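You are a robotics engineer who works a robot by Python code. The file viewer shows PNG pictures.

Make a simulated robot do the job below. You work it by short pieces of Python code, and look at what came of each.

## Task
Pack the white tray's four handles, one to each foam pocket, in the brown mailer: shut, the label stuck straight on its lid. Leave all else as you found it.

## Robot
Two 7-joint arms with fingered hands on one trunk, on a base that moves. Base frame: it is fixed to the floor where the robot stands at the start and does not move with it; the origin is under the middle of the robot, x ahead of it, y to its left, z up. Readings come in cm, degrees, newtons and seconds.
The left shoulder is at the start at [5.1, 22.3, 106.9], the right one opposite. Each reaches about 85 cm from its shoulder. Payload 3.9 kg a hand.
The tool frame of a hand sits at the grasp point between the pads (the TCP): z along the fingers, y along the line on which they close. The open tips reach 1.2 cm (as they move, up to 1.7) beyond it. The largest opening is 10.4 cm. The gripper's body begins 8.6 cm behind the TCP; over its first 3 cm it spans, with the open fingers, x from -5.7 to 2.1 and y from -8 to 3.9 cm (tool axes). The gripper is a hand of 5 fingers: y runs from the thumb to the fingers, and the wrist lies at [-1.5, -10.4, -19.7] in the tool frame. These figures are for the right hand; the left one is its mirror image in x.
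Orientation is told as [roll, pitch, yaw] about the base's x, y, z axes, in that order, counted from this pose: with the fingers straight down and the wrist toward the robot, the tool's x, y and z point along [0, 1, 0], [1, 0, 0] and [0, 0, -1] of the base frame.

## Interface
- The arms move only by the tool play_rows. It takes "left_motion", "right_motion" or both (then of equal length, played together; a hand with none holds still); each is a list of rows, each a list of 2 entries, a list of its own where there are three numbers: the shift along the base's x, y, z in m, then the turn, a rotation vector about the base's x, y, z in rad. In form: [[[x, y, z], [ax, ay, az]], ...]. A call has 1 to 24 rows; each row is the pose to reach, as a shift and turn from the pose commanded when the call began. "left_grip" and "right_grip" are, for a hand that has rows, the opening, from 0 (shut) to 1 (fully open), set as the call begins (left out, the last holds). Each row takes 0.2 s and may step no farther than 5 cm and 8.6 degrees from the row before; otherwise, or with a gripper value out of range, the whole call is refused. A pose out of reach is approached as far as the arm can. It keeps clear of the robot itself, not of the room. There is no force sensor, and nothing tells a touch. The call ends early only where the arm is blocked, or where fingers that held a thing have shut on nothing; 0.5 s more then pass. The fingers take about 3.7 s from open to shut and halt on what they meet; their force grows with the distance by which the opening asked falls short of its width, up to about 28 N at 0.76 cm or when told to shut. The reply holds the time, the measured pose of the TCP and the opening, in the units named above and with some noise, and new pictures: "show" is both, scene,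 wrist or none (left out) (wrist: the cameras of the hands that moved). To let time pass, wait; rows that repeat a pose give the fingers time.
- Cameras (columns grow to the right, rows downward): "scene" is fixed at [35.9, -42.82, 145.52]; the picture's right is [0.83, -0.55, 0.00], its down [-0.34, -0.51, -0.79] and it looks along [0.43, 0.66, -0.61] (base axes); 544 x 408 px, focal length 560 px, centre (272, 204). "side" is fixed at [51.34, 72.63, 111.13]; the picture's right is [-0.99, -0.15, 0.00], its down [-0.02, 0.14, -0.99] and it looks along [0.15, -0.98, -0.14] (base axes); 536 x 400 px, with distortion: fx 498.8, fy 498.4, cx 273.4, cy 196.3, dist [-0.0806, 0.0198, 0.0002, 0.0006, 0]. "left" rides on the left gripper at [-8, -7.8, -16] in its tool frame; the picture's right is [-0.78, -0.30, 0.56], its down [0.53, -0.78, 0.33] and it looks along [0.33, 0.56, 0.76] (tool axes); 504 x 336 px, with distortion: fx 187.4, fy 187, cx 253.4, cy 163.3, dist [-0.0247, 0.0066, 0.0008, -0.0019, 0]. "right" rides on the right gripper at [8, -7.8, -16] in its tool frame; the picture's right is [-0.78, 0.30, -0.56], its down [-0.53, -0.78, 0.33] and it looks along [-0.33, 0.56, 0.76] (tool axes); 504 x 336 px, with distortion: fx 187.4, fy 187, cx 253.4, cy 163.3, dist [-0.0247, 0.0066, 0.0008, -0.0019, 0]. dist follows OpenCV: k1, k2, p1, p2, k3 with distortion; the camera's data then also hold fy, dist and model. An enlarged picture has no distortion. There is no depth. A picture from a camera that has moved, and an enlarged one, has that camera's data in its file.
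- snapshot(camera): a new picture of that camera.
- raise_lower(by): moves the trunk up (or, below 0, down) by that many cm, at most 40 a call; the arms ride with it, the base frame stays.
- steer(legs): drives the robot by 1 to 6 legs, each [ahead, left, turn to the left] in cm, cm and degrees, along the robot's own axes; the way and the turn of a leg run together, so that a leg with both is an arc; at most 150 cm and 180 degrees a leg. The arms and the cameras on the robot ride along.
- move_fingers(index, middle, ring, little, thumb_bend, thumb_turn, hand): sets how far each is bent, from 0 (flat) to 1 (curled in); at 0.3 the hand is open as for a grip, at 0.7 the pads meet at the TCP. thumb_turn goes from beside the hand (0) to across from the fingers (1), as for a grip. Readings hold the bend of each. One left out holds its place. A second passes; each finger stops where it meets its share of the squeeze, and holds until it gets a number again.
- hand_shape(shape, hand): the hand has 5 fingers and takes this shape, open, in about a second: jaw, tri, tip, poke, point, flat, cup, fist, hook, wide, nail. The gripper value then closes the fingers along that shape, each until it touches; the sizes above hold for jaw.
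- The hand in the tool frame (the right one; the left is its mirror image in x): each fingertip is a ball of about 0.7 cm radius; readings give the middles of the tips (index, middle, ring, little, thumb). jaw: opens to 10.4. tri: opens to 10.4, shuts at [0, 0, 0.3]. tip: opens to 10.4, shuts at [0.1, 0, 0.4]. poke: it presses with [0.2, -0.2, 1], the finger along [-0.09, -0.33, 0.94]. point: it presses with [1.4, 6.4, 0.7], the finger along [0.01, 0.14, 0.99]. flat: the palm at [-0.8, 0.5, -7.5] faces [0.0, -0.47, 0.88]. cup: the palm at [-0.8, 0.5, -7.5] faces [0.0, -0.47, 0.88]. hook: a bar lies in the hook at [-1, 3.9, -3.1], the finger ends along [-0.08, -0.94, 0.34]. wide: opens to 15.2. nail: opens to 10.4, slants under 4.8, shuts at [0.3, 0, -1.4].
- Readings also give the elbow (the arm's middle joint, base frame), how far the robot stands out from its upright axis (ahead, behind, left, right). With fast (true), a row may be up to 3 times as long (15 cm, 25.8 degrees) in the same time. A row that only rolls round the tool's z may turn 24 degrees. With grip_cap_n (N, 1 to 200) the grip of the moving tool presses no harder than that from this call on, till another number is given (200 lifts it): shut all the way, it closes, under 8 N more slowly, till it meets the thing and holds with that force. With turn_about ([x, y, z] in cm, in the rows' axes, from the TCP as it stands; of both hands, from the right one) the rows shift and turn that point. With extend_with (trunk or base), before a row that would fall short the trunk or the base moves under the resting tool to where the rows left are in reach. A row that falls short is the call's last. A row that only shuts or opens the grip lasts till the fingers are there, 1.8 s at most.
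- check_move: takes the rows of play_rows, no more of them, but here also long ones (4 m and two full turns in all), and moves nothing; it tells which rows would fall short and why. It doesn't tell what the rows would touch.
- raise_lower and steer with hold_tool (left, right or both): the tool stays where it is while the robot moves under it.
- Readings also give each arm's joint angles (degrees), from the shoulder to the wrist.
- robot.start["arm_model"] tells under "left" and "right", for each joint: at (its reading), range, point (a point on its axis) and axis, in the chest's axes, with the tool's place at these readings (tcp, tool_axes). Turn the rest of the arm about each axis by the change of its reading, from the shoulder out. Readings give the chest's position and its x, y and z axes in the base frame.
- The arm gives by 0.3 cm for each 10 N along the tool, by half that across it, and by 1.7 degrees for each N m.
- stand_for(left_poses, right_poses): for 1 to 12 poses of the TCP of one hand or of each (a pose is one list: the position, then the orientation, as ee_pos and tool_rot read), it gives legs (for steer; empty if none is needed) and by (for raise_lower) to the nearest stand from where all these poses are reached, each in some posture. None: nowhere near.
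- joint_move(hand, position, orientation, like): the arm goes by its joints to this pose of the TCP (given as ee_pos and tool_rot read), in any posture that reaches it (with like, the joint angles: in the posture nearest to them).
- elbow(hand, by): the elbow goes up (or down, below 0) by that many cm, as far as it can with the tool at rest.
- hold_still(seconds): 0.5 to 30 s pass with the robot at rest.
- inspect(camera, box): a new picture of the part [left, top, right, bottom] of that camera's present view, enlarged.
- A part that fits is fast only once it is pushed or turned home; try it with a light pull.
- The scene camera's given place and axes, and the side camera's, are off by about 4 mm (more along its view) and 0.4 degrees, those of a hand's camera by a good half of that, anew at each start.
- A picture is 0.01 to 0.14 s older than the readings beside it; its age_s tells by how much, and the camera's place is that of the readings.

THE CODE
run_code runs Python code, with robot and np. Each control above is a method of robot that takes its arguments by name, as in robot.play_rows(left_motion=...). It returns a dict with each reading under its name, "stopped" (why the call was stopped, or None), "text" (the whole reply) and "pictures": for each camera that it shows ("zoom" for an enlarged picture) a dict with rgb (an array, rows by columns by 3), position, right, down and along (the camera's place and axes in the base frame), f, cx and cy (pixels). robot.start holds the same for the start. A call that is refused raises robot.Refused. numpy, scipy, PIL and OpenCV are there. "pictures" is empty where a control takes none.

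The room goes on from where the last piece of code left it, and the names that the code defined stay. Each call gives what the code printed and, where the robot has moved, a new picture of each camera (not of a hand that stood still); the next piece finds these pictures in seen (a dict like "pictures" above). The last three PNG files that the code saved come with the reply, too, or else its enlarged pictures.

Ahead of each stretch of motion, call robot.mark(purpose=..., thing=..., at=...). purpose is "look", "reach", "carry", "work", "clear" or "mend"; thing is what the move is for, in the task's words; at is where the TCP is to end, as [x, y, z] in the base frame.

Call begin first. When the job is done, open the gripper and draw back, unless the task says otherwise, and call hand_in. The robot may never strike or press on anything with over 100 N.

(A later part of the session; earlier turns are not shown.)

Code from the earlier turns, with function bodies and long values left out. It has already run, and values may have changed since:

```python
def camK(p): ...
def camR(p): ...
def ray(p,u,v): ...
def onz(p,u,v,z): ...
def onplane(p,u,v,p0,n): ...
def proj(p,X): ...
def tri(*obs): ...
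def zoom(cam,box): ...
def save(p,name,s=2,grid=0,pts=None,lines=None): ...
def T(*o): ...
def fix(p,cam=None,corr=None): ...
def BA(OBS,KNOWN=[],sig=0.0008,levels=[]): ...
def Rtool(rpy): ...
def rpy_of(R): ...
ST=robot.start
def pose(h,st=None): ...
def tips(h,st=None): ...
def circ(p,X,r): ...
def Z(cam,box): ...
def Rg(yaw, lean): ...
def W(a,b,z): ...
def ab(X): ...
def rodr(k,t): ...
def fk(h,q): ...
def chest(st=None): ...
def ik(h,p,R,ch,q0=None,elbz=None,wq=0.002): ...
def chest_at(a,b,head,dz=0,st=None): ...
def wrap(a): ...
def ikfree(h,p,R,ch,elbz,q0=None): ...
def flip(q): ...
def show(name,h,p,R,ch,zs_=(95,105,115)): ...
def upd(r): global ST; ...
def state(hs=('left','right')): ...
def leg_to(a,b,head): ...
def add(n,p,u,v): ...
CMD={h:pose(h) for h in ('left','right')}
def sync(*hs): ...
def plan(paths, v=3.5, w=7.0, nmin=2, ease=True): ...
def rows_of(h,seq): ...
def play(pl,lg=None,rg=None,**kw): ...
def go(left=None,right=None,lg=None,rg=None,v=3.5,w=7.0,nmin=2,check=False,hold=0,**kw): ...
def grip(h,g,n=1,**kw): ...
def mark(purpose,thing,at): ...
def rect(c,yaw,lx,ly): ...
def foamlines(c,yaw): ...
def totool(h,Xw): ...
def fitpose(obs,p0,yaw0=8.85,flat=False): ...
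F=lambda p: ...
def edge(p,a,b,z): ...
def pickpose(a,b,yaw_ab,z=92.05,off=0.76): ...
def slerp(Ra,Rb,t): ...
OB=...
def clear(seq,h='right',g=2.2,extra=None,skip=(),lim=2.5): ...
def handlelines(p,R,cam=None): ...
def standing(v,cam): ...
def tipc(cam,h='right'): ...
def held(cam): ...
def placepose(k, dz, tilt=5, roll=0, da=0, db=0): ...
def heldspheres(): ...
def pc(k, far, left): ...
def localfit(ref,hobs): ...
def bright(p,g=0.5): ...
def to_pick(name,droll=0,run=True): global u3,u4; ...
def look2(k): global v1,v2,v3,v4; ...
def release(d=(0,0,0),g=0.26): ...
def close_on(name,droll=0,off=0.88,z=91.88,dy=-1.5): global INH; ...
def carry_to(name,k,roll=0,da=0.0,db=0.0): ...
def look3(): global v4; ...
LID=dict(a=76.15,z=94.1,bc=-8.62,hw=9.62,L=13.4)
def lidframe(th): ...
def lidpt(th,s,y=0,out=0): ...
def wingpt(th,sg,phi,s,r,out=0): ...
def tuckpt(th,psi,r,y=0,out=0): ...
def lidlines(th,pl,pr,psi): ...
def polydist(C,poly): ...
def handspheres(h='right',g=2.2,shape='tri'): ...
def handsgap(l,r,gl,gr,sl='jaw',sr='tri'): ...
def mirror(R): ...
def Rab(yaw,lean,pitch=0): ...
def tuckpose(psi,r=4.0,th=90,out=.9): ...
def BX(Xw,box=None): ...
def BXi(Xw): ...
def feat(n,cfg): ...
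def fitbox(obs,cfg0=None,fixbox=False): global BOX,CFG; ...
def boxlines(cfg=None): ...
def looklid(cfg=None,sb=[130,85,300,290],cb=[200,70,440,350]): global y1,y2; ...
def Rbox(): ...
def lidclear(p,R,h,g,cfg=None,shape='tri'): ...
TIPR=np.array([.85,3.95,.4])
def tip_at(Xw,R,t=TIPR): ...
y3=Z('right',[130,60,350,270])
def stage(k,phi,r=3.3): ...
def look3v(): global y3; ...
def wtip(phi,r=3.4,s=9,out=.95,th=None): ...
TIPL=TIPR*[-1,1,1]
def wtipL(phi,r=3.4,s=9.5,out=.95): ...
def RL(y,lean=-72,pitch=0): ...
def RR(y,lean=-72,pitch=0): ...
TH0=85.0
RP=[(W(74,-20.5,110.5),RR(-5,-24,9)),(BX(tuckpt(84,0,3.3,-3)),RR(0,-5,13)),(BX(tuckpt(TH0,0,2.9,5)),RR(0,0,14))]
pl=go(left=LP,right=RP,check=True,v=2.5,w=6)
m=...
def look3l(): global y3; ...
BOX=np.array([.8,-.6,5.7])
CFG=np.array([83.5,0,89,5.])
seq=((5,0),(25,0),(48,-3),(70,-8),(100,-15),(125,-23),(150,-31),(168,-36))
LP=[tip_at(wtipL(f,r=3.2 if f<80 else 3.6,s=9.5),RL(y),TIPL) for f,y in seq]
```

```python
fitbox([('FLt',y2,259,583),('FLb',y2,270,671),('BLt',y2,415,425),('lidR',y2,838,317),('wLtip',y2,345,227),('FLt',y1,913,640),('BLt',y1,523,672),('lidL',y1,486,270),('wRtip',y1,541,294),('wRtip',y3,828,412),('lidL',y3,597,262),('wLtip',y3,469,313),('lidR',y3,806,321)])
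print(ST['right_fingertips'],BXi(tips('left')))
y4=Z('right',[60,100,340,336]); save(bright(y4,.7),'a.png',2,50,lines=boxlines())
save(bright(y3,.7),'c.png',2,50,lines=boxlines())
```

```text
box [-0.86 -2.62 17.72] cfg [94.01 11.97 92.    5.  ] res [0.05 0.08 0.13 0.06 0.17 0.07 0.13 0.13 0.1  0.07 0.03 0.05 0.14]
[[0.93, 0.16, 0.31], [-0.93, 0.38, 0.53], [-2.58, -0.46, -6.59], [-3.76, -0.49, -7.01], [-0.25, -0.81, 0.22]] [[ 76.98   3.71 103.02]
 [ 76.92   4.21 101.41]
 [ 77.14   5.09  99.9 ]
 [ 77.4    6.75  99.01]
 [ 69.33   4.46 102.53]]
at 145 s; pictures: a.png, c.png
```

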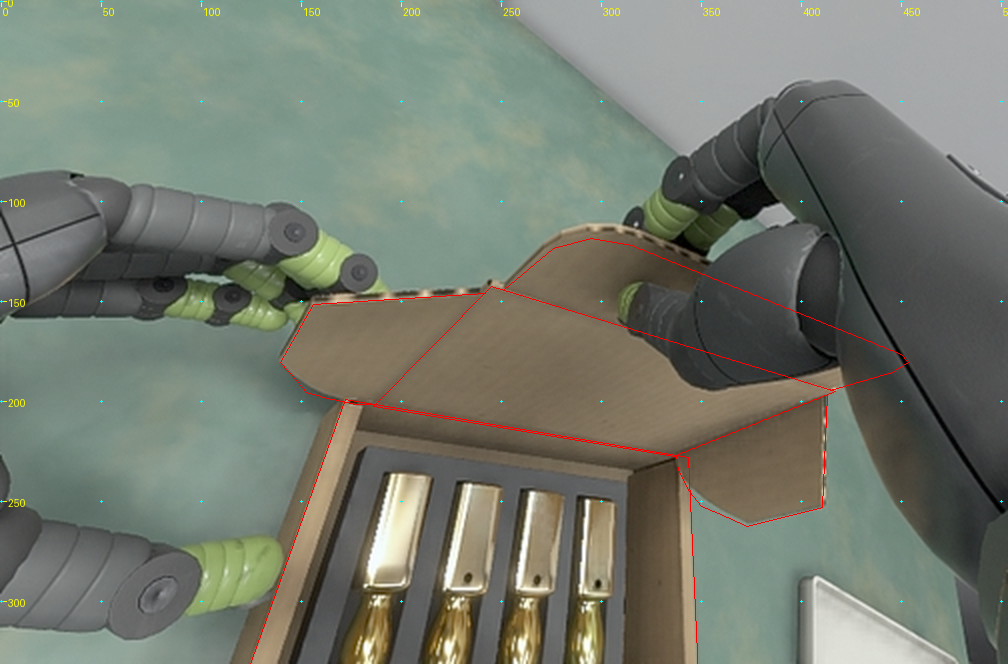

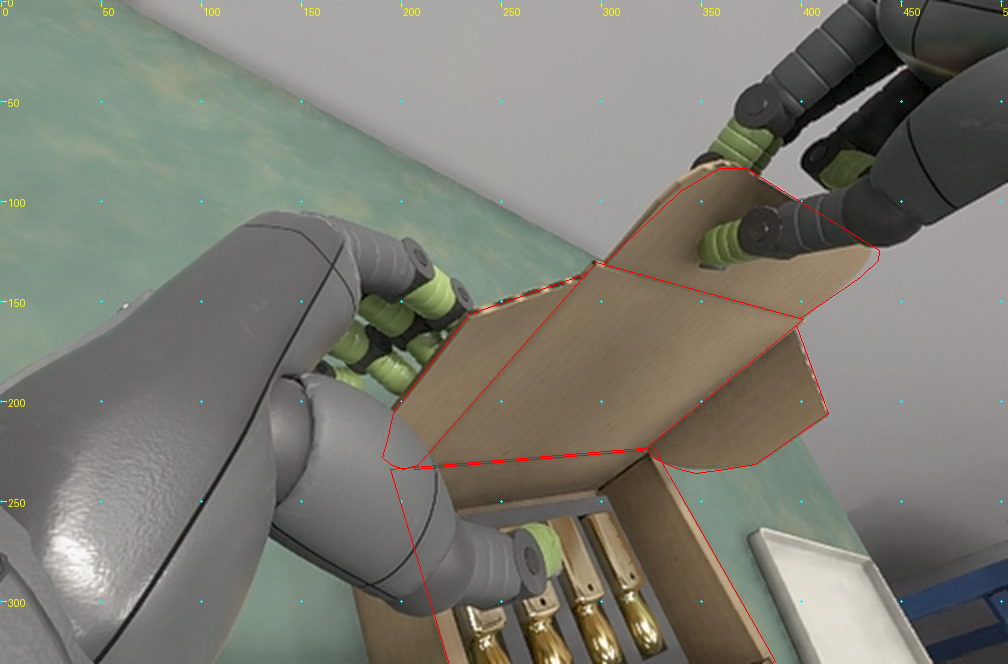

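```python
sync()
def RLabs(yaw,lean=-72,pitch=0): return mirror(Rab(-yaw,lean,pitch))
BOX2=BOX.copy()
pinR=pose('right')[0]
def boxfor(yaw,th):
    # box shift that keeps the pinched point of the front flap where it is
    b=np.array([0,0,yaw]); d=ab(pinR-BX(tuckpt(th,0,2.9,PY),b)); return np.array([d[0],d[1],yaw])
PY=BXi(pinR)[1]-LID['bc']; print(PY,boxfor(17.7,94),boxfor(4,88))
pW=BX(wingpt(94,1,10,9.0,3.2)); print(ab(pW),ab(CMD['left'][0]))
LP=[(pW,RLabs(22))]
for yaw,th,f,hy in ((13,92,20,36),(8,90,32,48),(4,88,48,60)):
    b=boxfor(yaw,th); LP.append((BX(wingpt(th,1,f,9.0,3.2),b),RLabs(hy))); print(b,ab(LP[-1][0]),handsgap(LP[-1],CMD['right'],.3,.3))
go(left=LP,check=True,v=1,w=4)
for l in LP: 
    q,e,pts=ik('left',*l,chest()); print(q.round(0),e,ab(pts[3]))
```

```text
5.101633139615135 [-0.71 -2.57 17.7 ] [-0.55 -0.8   4.  ]
[ 71.16   3.04 103.12] [ 68.15   2.41 102.64]
[-0.73 -1.92 13.  ] [ 71.65   3.14 103.13] 6.779467146054886
[-0.72 -1.28  8.  ] [ 71.97   3.03 103.1 ] 5.783629694401833
[-0.55 -0.8   4.  ] [ 72.08   2.6  103.01] 5.521147181612802
15 rows; every row is in reach
left fingertips at the last pose, as now bent (base frame): [[72.6, 16.9, 103.5], [72.1, 17.0, 101.9], [71.3, 17.4, 100.4], [69.8, 18.2, 99.4], [69.5, 9.7, 102.9]]
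[ 31.  58. -38. 124.  26. -33. 118.] 0.0003888535880671602 [ 33.8   38.67 102.51]
[ 27.  49. -35. 130.   7. -53. 128.] 0.000891522915533484 [34.43 35.28 97.98]
[ 28.  40. -38. 132.  -7. -70. 132.] 0.0012057394179835427 [36.12 31.43 94.99]
[ 30.  30. -43. 131. -20. -85. 134.] 0.0014716599146017094 [38.19 26.6  92.68]
at 145 s; pictures: scene, side
```

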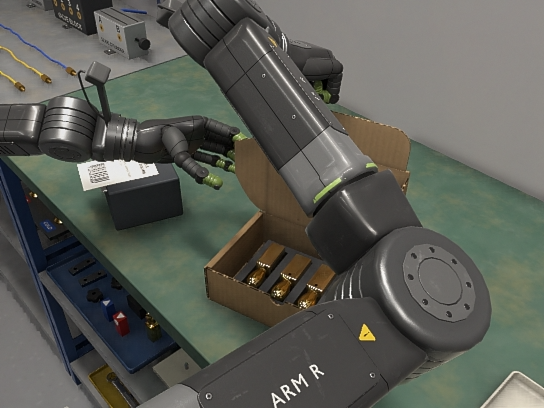

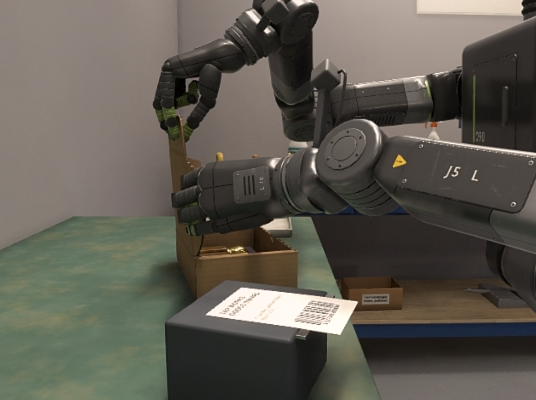

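```python
mark('mend','mailer left side flap',LP[-1][0])
l0_,Rl0=CMD['left']
seq=[(l0_+(LP[0][0]-l0_)*t,slerp(Rl0,LP[0][1],t)) for t in list(np.linspace(0,1,9)[1:])+[1]*4]
play({'left':seq},lg=0.0,grip_cap_n=24)
print(ST['left_fingertips'])
go(left=LP[1:],v=1,w=4)
state(); print(ST['left_fingertips'])
BOX=boxfor(4,88); CFG=np.array([88,48,90,0.])
def look3l():
    global y3,y4
    looklid(sb=[130,85,310,290],cb=[170,60,440,350])
    y4=Z('right',[60,100,340,336]); save(bright(y4,.7),'c.png',2,50,lines=boxlines())
look3l()
```

```text
left rows 12 err ab [-0.31 -0.29  0.  ] deg [ 0.06  0.13 -0.55] open 2.84
[[-0.63, 3.74, 0.32], [1.16, 3.77, 0.38], [2.68, 3.42, 0.0], [4.35, 0.59, -1.21], [-0.02, -0.5, 0.3]]
left rows 11 err ab [-0.38 -0.04  0.25] deg [-0.15 -0.26 -0.45] open 0.19
left tcp [70.45, 13.56, 103.26] ab [ 71.7    2.56 103.26] rot [-72.3, 0.0, 68.4] open 0.19 q [26.8, 27.6, -39.4, 131.9, -21.4, -83.9, 130.2] elbow ab [37.45 25.05 91.58]
right tcp [74.57, 7.56, 110.45] ab [ 74.85  -4.   110.45] rot [-0.1, -13.9, 14.8] open 0.02 q [83.8, 3.8, -63.1, 92.6, 31.7, -98.2, 62.3] elbow ab [ 55.34 -33.68 113.82]
t 151.8 base [22.32, -7.48, 8.3] chest [20.56, -7.69, 117.9] [0.9889, 0.1438, -0.0375]
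[[-0.59, 0.77, 0.36], [1.08, 0.97, 0.39], [2.83, 1.39, 0.05], [4.41, 0.81, -1.19], [0.1, -0.46, 0.23]]
at 152 s; pictures: scene, left, side, a.png, b.png, c.png
```

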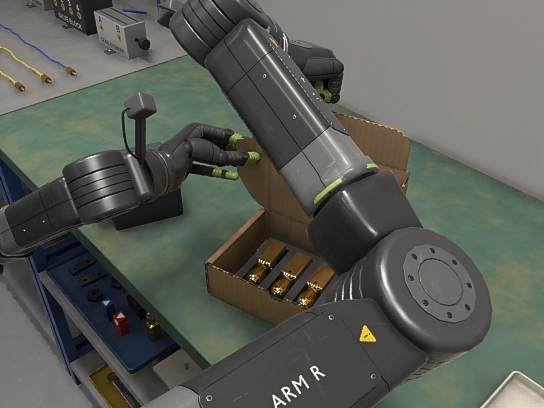

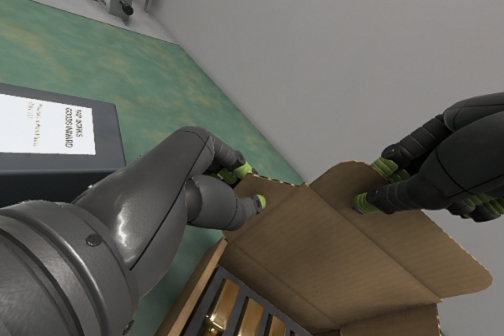

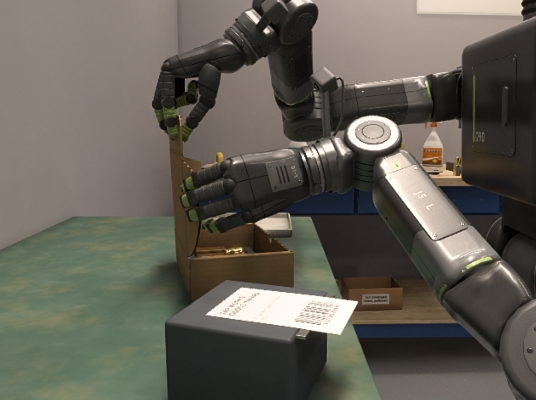

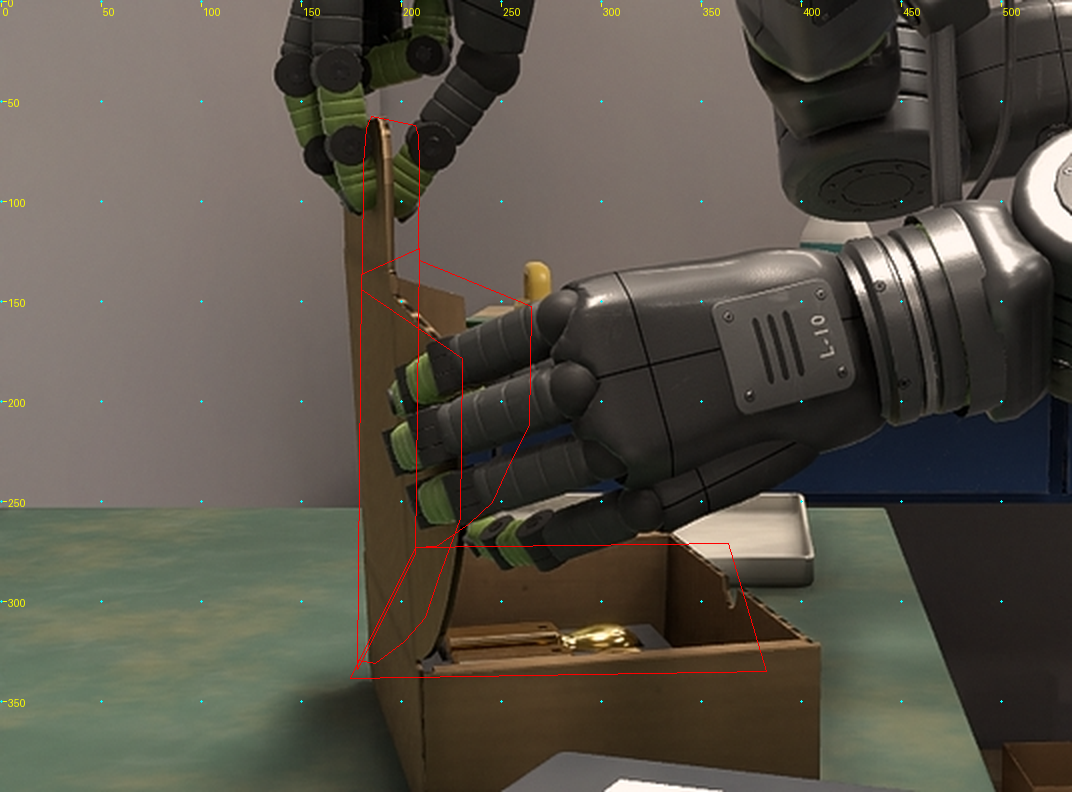

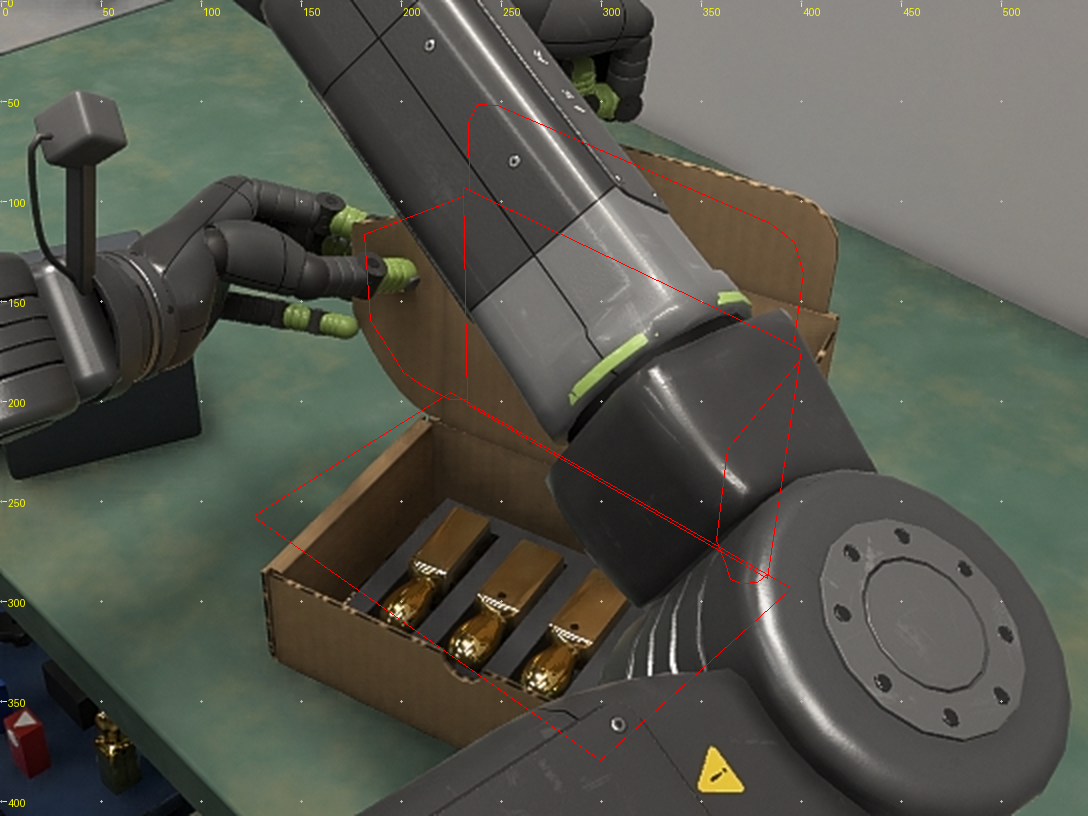

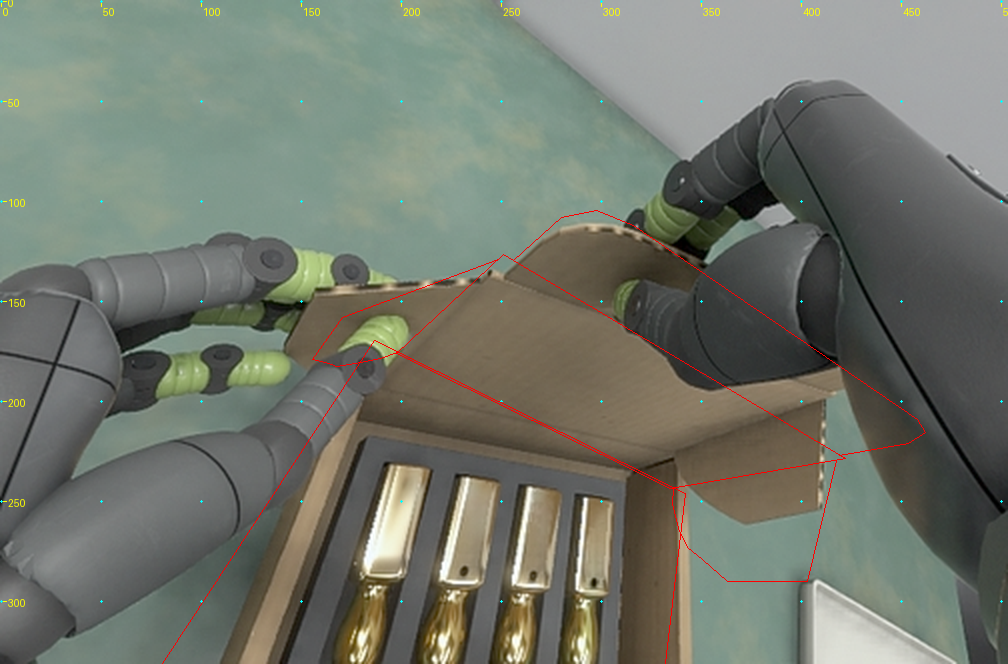

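```python
fitbox([('FLt',y2,262,572),('FLb',y2,273,659),('BLt',y2,420,417),('lidR',y2,838,316),('wLtip',y2,353,223),('FLt',y1,820,646),('BLt',y1,420,676),('lidL',y1,393,272),('wRtip',y1,464,298),('wLtip',y4,316,291),('lidL',y4,497,274),('wRtip',y4,822,507)],cfg0=[92,15,90,0])
pl_=pose('left')[0]; H,e,n=lidframe(CFG[0]); d=BXi(pl_)-H; rr=np.hypot(d[1]-9.62,d@n); ss=d@e; print('pinch at s,r',ss,rr)
pinR=pose('right')[0]; PY=BXi(pinR)[1]-LID['bc']
bT=boxfor(1,88); print(bT)
pT=BX(wingpt(88,1,-3,ss,rr),bT); print(ab(pl_),ab(pT))
sync('left')
mark('mend','mailer',pT)
go(left=[(pT,RLabs(38))],v=.9,w=4)
state(); print(ST['left_fingertips'])
BOX=bT; CFG=np.array([88,0,90,0.])
look3l()
```

```text
box [-0.46 -2.28 16.42] cfg [93.31 13.38 90.52  0.  ] res [0.07 0.08 0.11 0.07 0.08 0.05 0.24 0.05 0.11 0.11 0.15 0.11]
pinch at s,r 9.126319451337546 2.623575535690362
[-0.65 -0.41  1.  ]
[ 71.7    2.56 103.26] [ 75.11   3.32 103.23]
left rows 7 err ab [ 0.07 -0.13 -0.11] deg [ 0.34 -0.11 -0.25] open 0.16
left tcp [73.79, 14.72, 103.12] ab [ 75.18   3.19 103.12] rot [-71.8, -0.3, 46.6] open 0.16 q [30.0, 43.7, -34.0, 124.2, 7.7, -53.4, 124.1] elbow ab [36.47 33.03 96.9 ]
right tcp [74.72, 7.66, 110.21] ab [ 75.01  -3.93 110.21] rot [-0.1, -13.8, 14.5] open 0.02 q [83.7, 3.8, -63.2, 92.6, 31.6, -98.3, 62.6] elbow ab [ 55.34 -33.68 113.82]
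t 153.6 base [22.32, -7.48, 8.3] chest [20.67, -7.48, 118.02] [0.9889, 0.1438, -0.0378]
[[-0.45, 0.67, 0.32], [1.08, 0.97, 0.39], [2.59, 1.5, 0.12], [4.21, 0.7, -1.16], [0.1, -0.46, 0.23]]
at 154 s; pictures: scene, left, side, a.png, b.png, c.png
```

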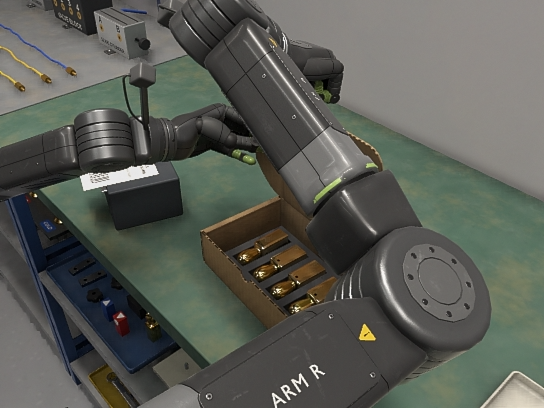

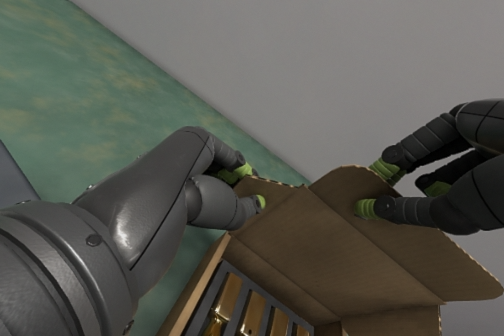

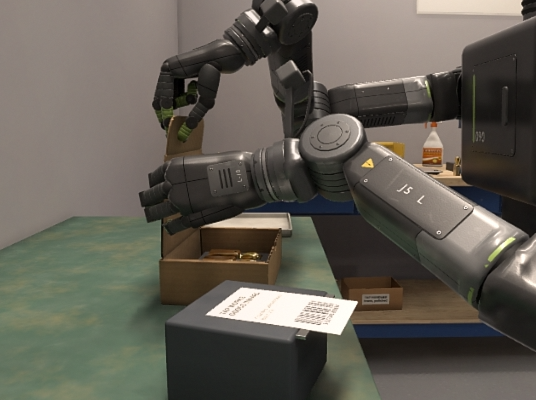

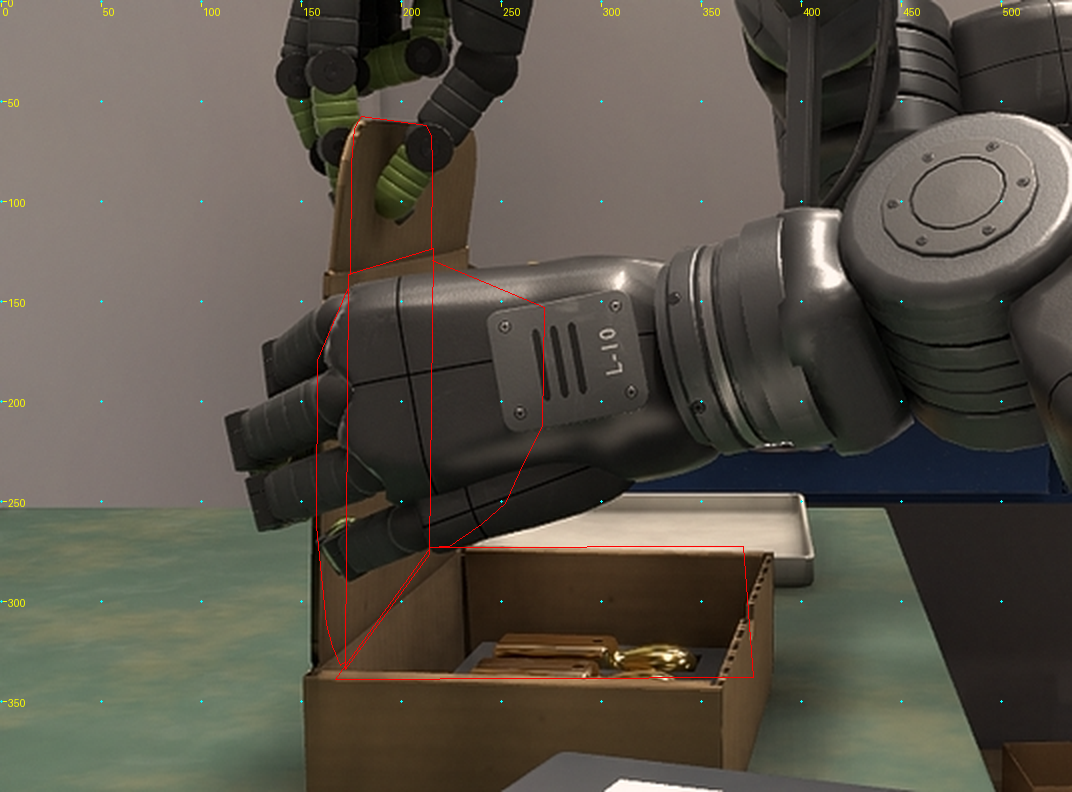

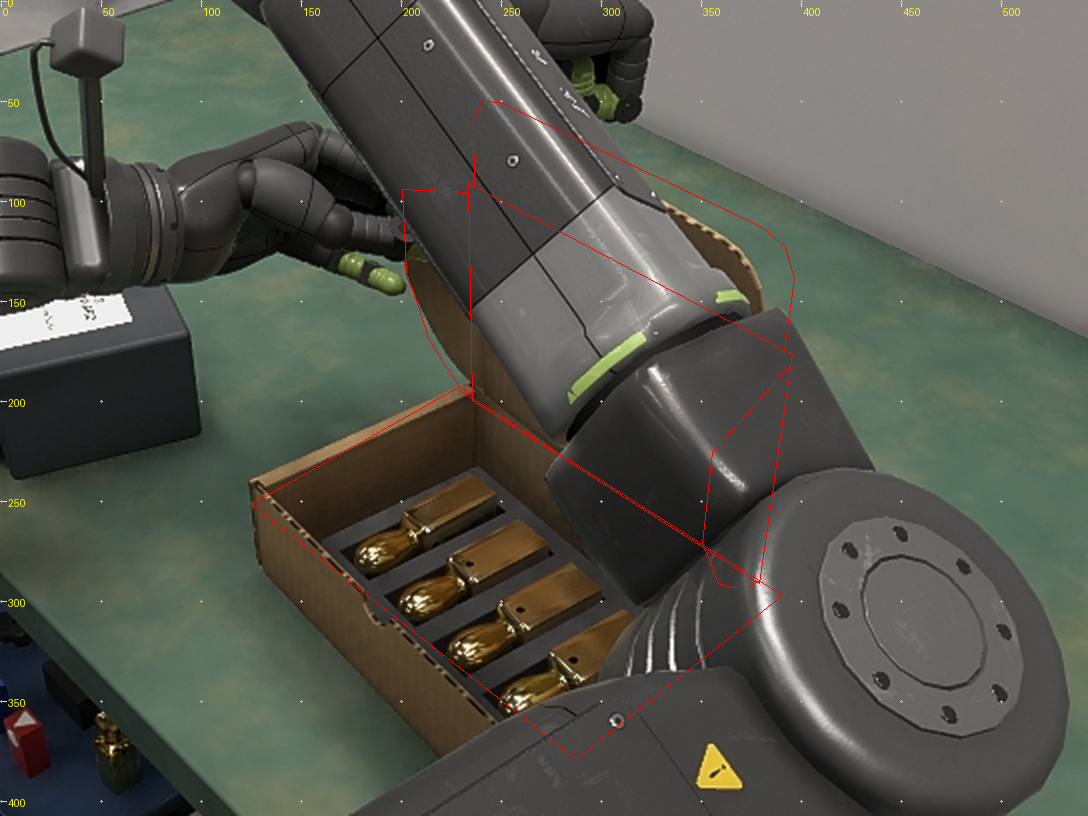

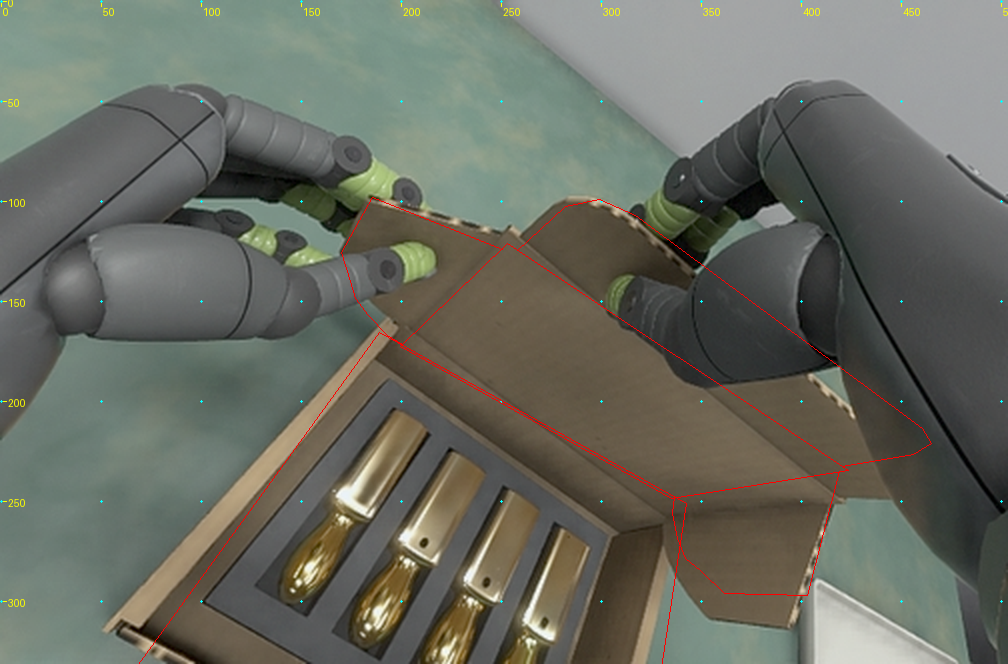

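```python
fitbox([('FLt',y2,248,483),('FLb',y2,261,567),('BLt',y2,466,385),('FLt',y1,722,684),('BLt',y1,304,678),('FRt',y1,773,553),('lidL',y1,326,273),('lidR',y1,469,247),('wLtip',y4,372,197),('lidL',y4,514,229),('FLt',y4,104,631),('wR2',y4,793,628)],cfg0=[88,15,90,3])
TIPL=np.array([-.62,2.55,.4])
sync('left')
mark('work','mailer left side flap',wtipL(165))
pr,Rr=CMD['right']; print(ab(pr),ab(pose('right')[0]))
l1=tip_at(wtipL(10,r=3.9,s=9.4,out=.95),RLabs(30),TIPL)
l0_,Rl0=CMD['left']
ts=np.linspace(0,1,8)[1:]
play({'left':[(l0_+(l1[0]-l0_)*t**1.5,slerp(Rl0,l1[1],t)) for t in ts],'right':[(pr+[0,0,-.55*min(1,2*t)],Rr) for t in ts]},lg=0.34)
print(ST['left_fingertips'],ST['right_fingertips'])
go(left=[tip_at(wtipL(f,r=3.9,s=9.4),RLabs(28),TIPL) for f in (25,40,55)],v=.8)
state(); print(ST['left_fingertips'],ST['right_fingertips'])
CFG[1]=55
look3l()
```

```text
box [-0.9   0.36 -5.45] cfg [87.37 14.   34.83  3.  ] res [0.14 0.01 0.28 0.18 0.1  0.17 0.06 0.05 0.08 0.03 0.13 0.97]
[ 74.66  -3.89 110.39] [ 75.01  -3.93 110.21]
left rows 7 err ab [ 0.21  0.02 -0.11] deg [0.07 0.27 0.65] open 3.7
right rows 7 err ab [0.12 0.08 0.39] deg [ 0.21 -0.18  0.05] open 0.02
[[-0.51, 2.54, 0.36], [1.12, 2.54, 0.46], [2.85, 2.85, 0.03], [4.18, 2.66, -1.19], [-0.06, -2.62, 0.31]] [[0.81, 0.44, 0.42], [-0.85, 0.18, 0.3], [-2.58, -0.46, -6.59], [-3.76, -0.49, -7.01], [0.17, -0.84, 0.33]]
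left rows 6 err ab [ 0.11 -0.08 -0.2 ] deg [0.04 0.14 0.65] open 3.7
left tcp [69.61, 14.06, 102.7] ab [ 70.94   3.18 102.7 ] rot [-71.9, 0.1, 37.5] open 3.7 q [26.0, 53.8, -33.2, 128.3, 16.5, -42.5, 122.9] elbow ab [33.24 37.02 99.72]
right tcp [74.45, 7.77, 110.21] ab [ 74.76  -3.78 110.21] rot [0.0, -13.9, 14.6] open 0.02 q [83.5, 3.7, -63.2, 93.0, 31.4, -98.4, 62.8] elbow ab [ 55.68 -33.67 113.9 ]
t 157.2 base [22.32, -7.48, 8.3] chest [20.55, -7.59, 117.89] [0.9889, 0.1438, -0.0372]
[[-0.54, 2.58, 0.34], [1.08, 2.59, 0.41], [2.72, 2.36, 0.04], [4.18, 2.66, -1.19], [-0.06, -2.62, 0.31]] [[0.81, 0.44, 0.42], [-0.85, 0.18, 0.3], [-2.58, -0.46, -6.59], [-3.76, -0.49, -7.01], [0.09, -0.89, 0.24]]
at 157 s; pictures: scene, left, side, a.png, b.png, c.png
```

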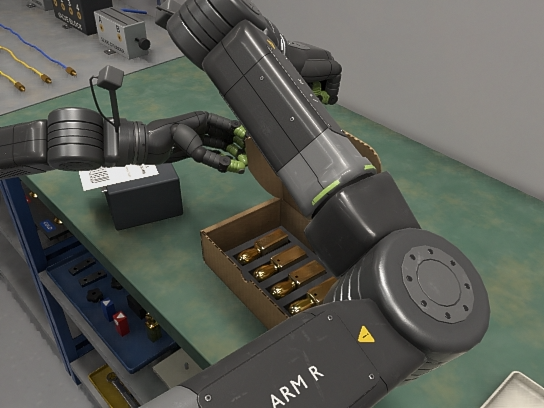

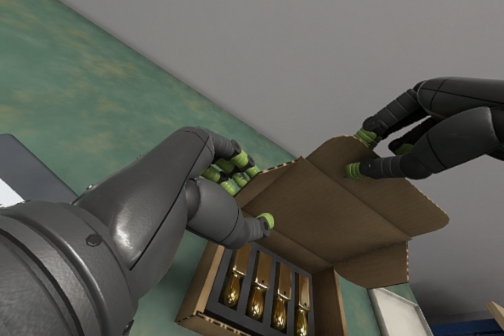

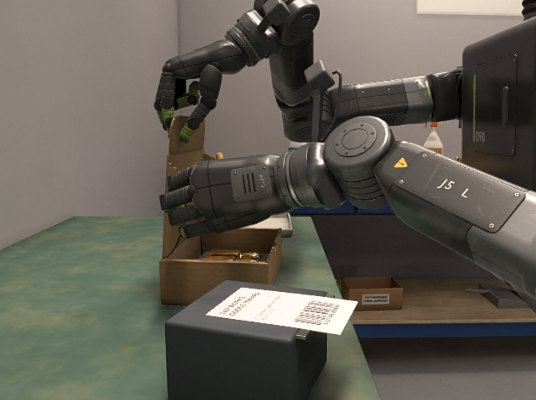

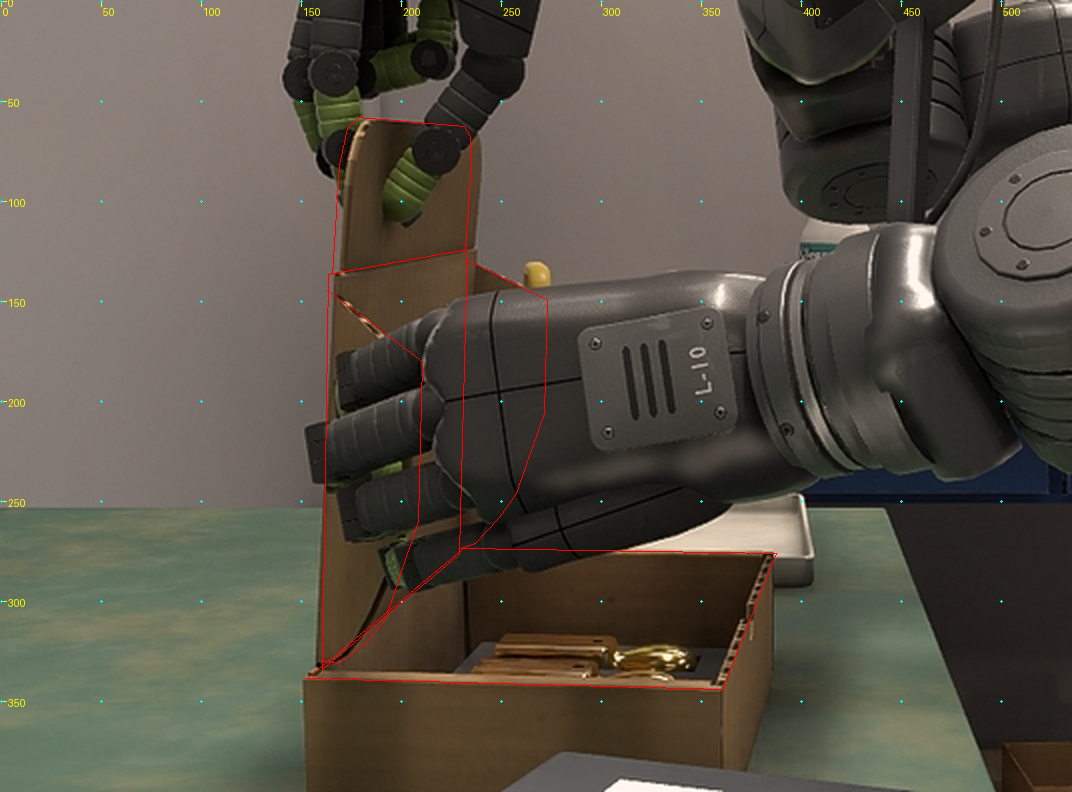

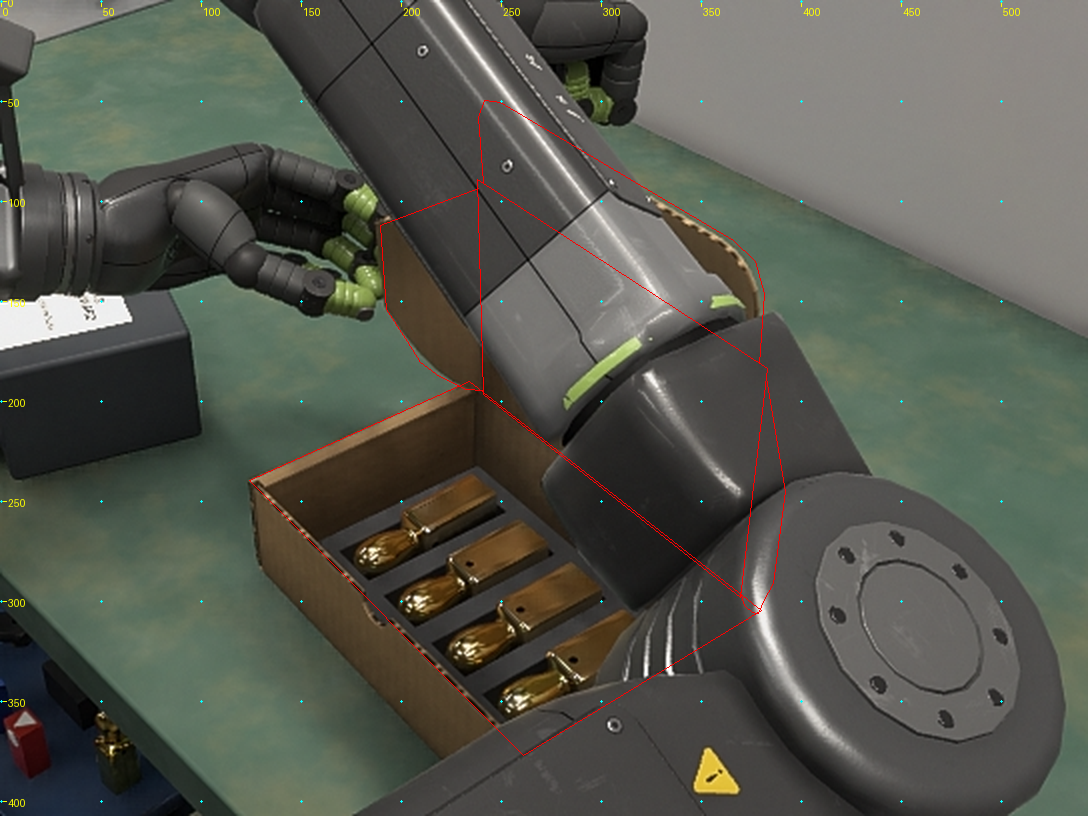

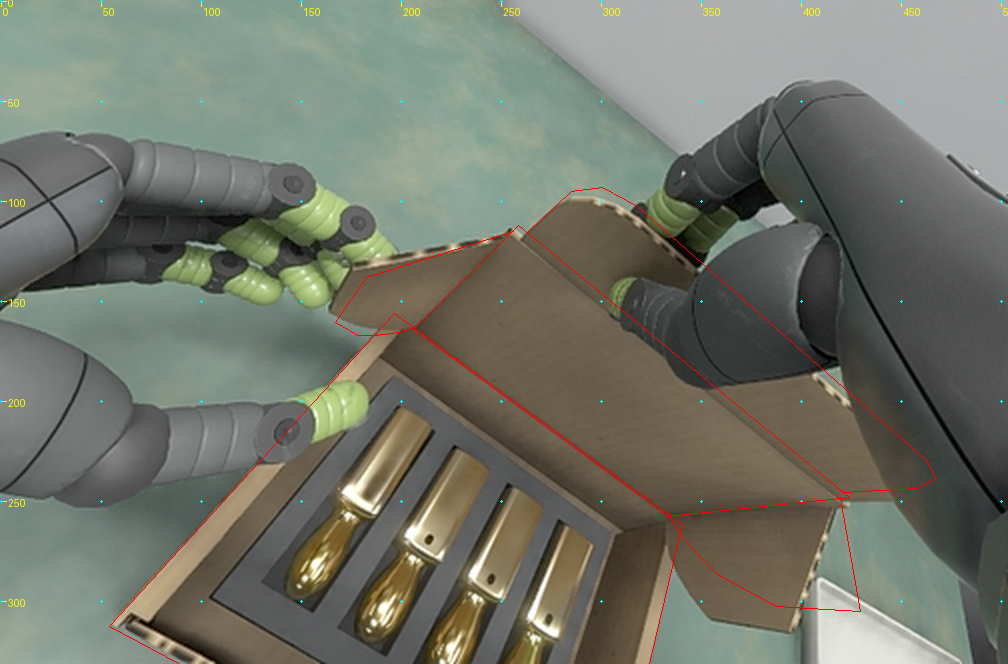

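```python
CFG[2]=90
seq=((75,3.7),(100,3.6),(125,3.6),(150,3.6),(167,3.6))
LP=[tip_at(wtipL(f,r=r_,s=9.3)-W(.1,-.08,-.1),RLabs(30),TIPL) for f,r_ in seq]
for l,(f,y) in zip(LP,seq): print(lidclear(*l,'left',3.7,(CFG[0],f,89,5),'jaw'),round(handsgap(l,CMD['right'],3.7,.5),1))
go(left=LP,v=1.0,hold=2)
state(); print(ST['left_fingertips'],ST['right_fingertips'])
CFG[1]=167
look3l()
```

```text
{'lid': (2.92, 0), 'wL': (0.12, 0), 'wR': (17.77, 15), 'tuck': (4.64, 0)} 7.3
{'lid': (2.79, 0), 'wL': (0.1, 0), 'wR': (16.3, 15), 'tuck': (4.43, 0)} 6.5
{'lid': (2.55, 0), 'wL': (0.08, 0), 'wR': (14.69, 15), 'tuck': (3.9, 1)} 5.5
{'lid': (1.68, 0), 'wL': (0.05, 0), 'wR': (13.2, 15), 'tuck': (3.24, 1)} 4.7
{'lid': (0.79, 0), 'wL': (0.03, 0), 'wR': (12.43, 15), 'tuck': (2.58, 2)} 4.3
left rows 11 err ab [ 0.08 -0.17  0.03] deg [0.11 0.41 0.45] open 3.52
left tcp [70.81, 7.71, 102.97] ab [ 71.15  -3.28 102.97] rot [-71.7, 0.3, 39.3] open 3.52 q [30.5, 39.6, -38.9, 128.8, 7.1, -55.7, 122.3] elbow ab [37.21 31.19 95.69]
right tcp [74.47, 7.78, 110.22] ab [ 74.78  -3.77 110.22] rot [0.0, -13.9, 14.6] open 0.02 q [83.6, 3.6, -63.2, 92.8, 31.4, -98.3, 62.8] elbow ab [ 55.71 -33.66 113.99]
t 159.6 base [22.32, -7.48, 8.3] chest [20.52, -7.59, 117.98] [0.9889, 0.1437, -0.0372]
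[[-0.57, 2.3, 0.42], [1.11, 2.49, 0.31], [2.73, 2.55, 0.0], [4.18, 2.66, -1.19], [-0.06, -2.62, 0.31]] [[0.81, 0.44, 0.42], [-0.85, 0.18, 0.3], [-2.58, -0.46, -6.59], [-3.76, -0.49, -7.01], [-0.08, -0.75, 0.23]]
at 160 s; pictures: scene, left, side, a.png, b.png, c.png
```

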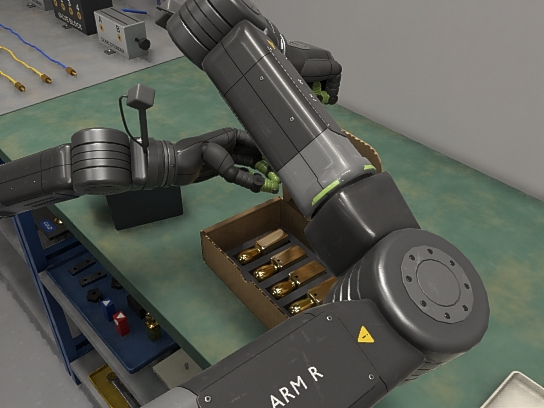

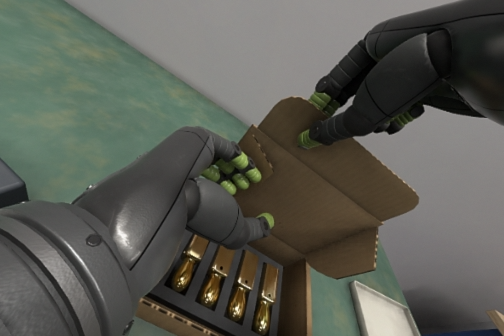

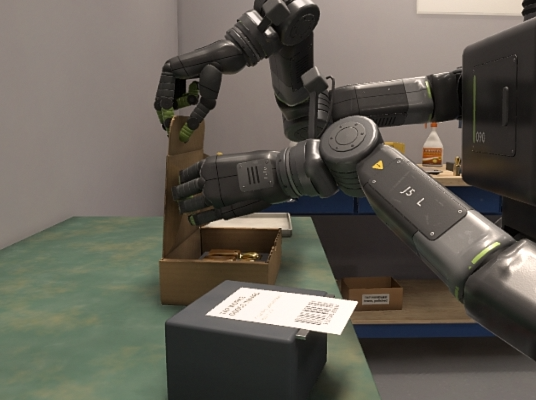

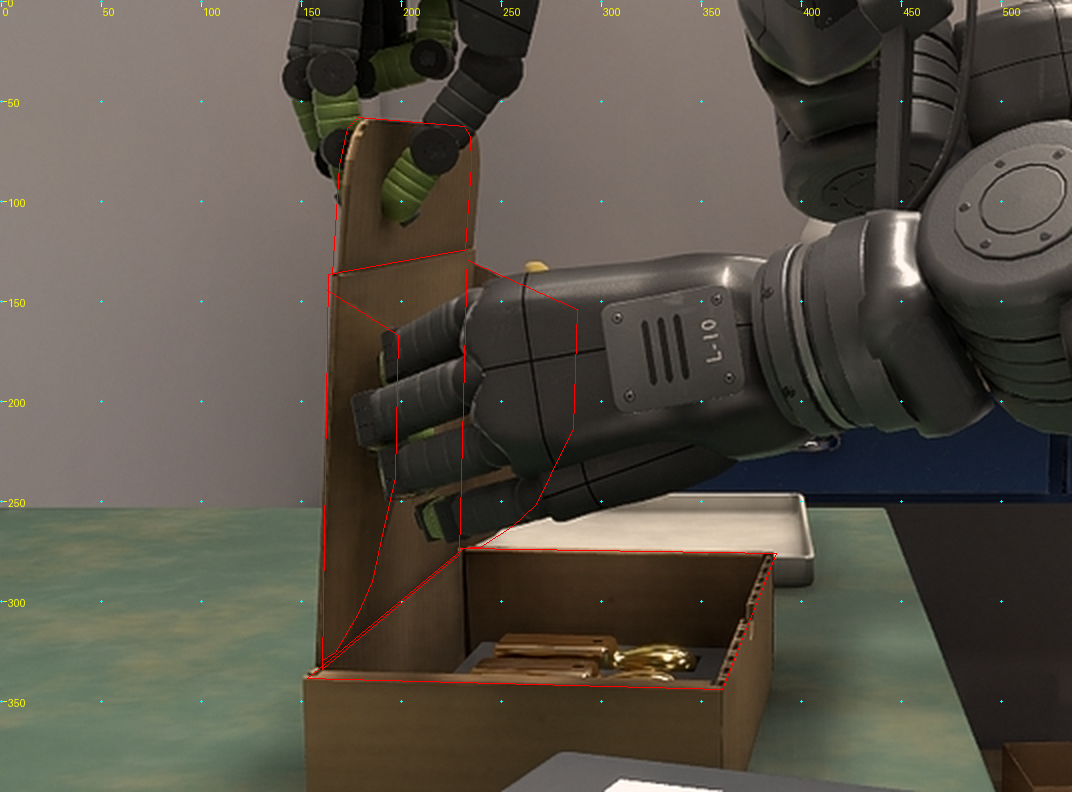

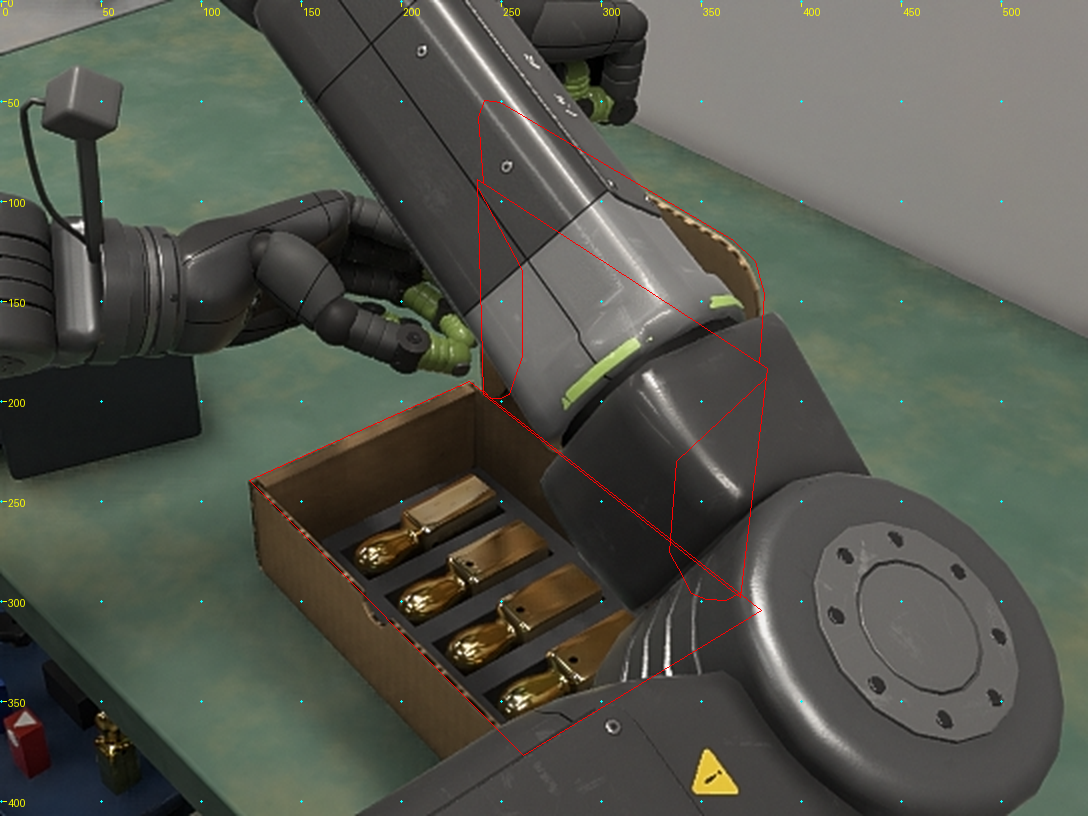

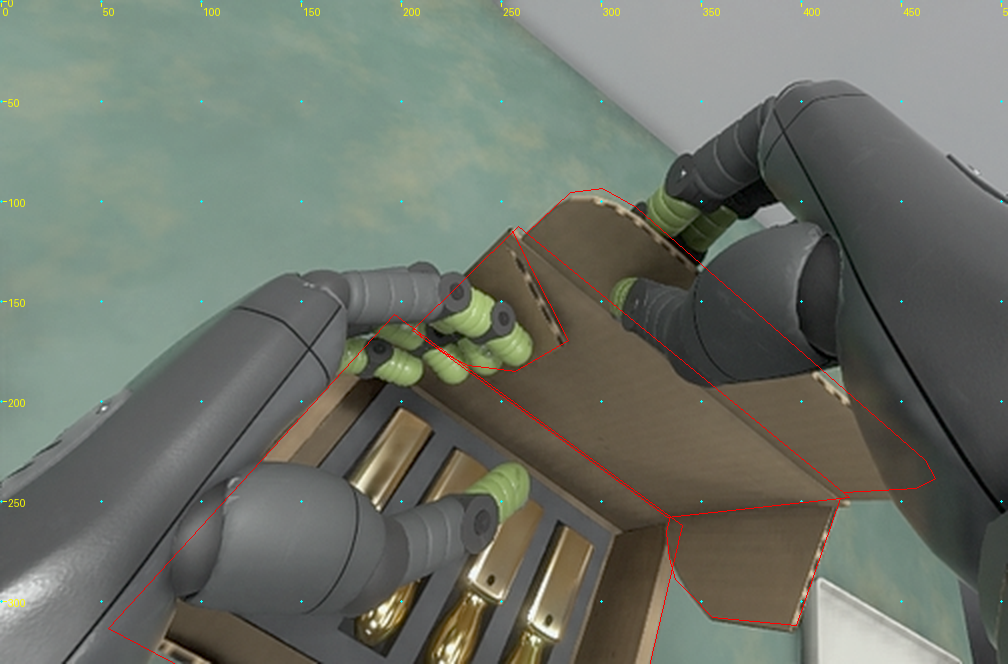

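```python
import inspect as _i
state()
```

```text
left tcp [70.81, 7.71, 102.97] ab [ 71.15  -3.28 102.97] rot [-71.7, 0.3, 39.3] open 3.52 q [30.5, 39.6, -38.9, 128.8, 7.1, -55.7, 122.3] elbow ab [37.21 31.19 95.69]
right tcp [74.47, 7.78, 110.22] ab [ 74.78  -3.77 110.22] rot [0.0, -13.9, 14.6] open 0.02 q [83.6, 3.6, -63.2, 92.8, 31.4, -98.3, 62.8] elbow ab [ 55.71 -33.66 113.99]
t 159.6 base [22.32, -7.48, 8.3] chest [20.52, -7.59, 117.98] [0.9889, 0.1437, -0.0372]
at 160 s; pictures: none, as the robot has not moved
```

```python
print(LID,TIPR,TIPL,OB)
for c,n in (('scene','a.png'),('side','b.png'),('left','c.png')):
    r=robot.snapshot(camera=c); p=r['pictures'][c]; save(p,n,2)
```

```text
{'a': 76.15, 'z': 94.1, 'bc': -8.62, 'hw': 9.62, 'L': 13.4} [0.85 3.95 0.4 ] [-0.62  2.55  0.4 ] {'table': ([52.6, -62.4, 80], [114, 70, 88.2]), 'front': ([62.3, -19.5, 88], [62.6, 2.33, 94.16]), 'wallL': ([62.3, 1.33, 88], [76.25, 2.33, 94.16]), 'wallR': ([62.3, -19.5, 88], [76.25, -18.55, 94.16]), 'printer': ([55, 14, 88], [71, 30, 95.7])}
at 160 s; pictures: a.png, b.png, c.png
```

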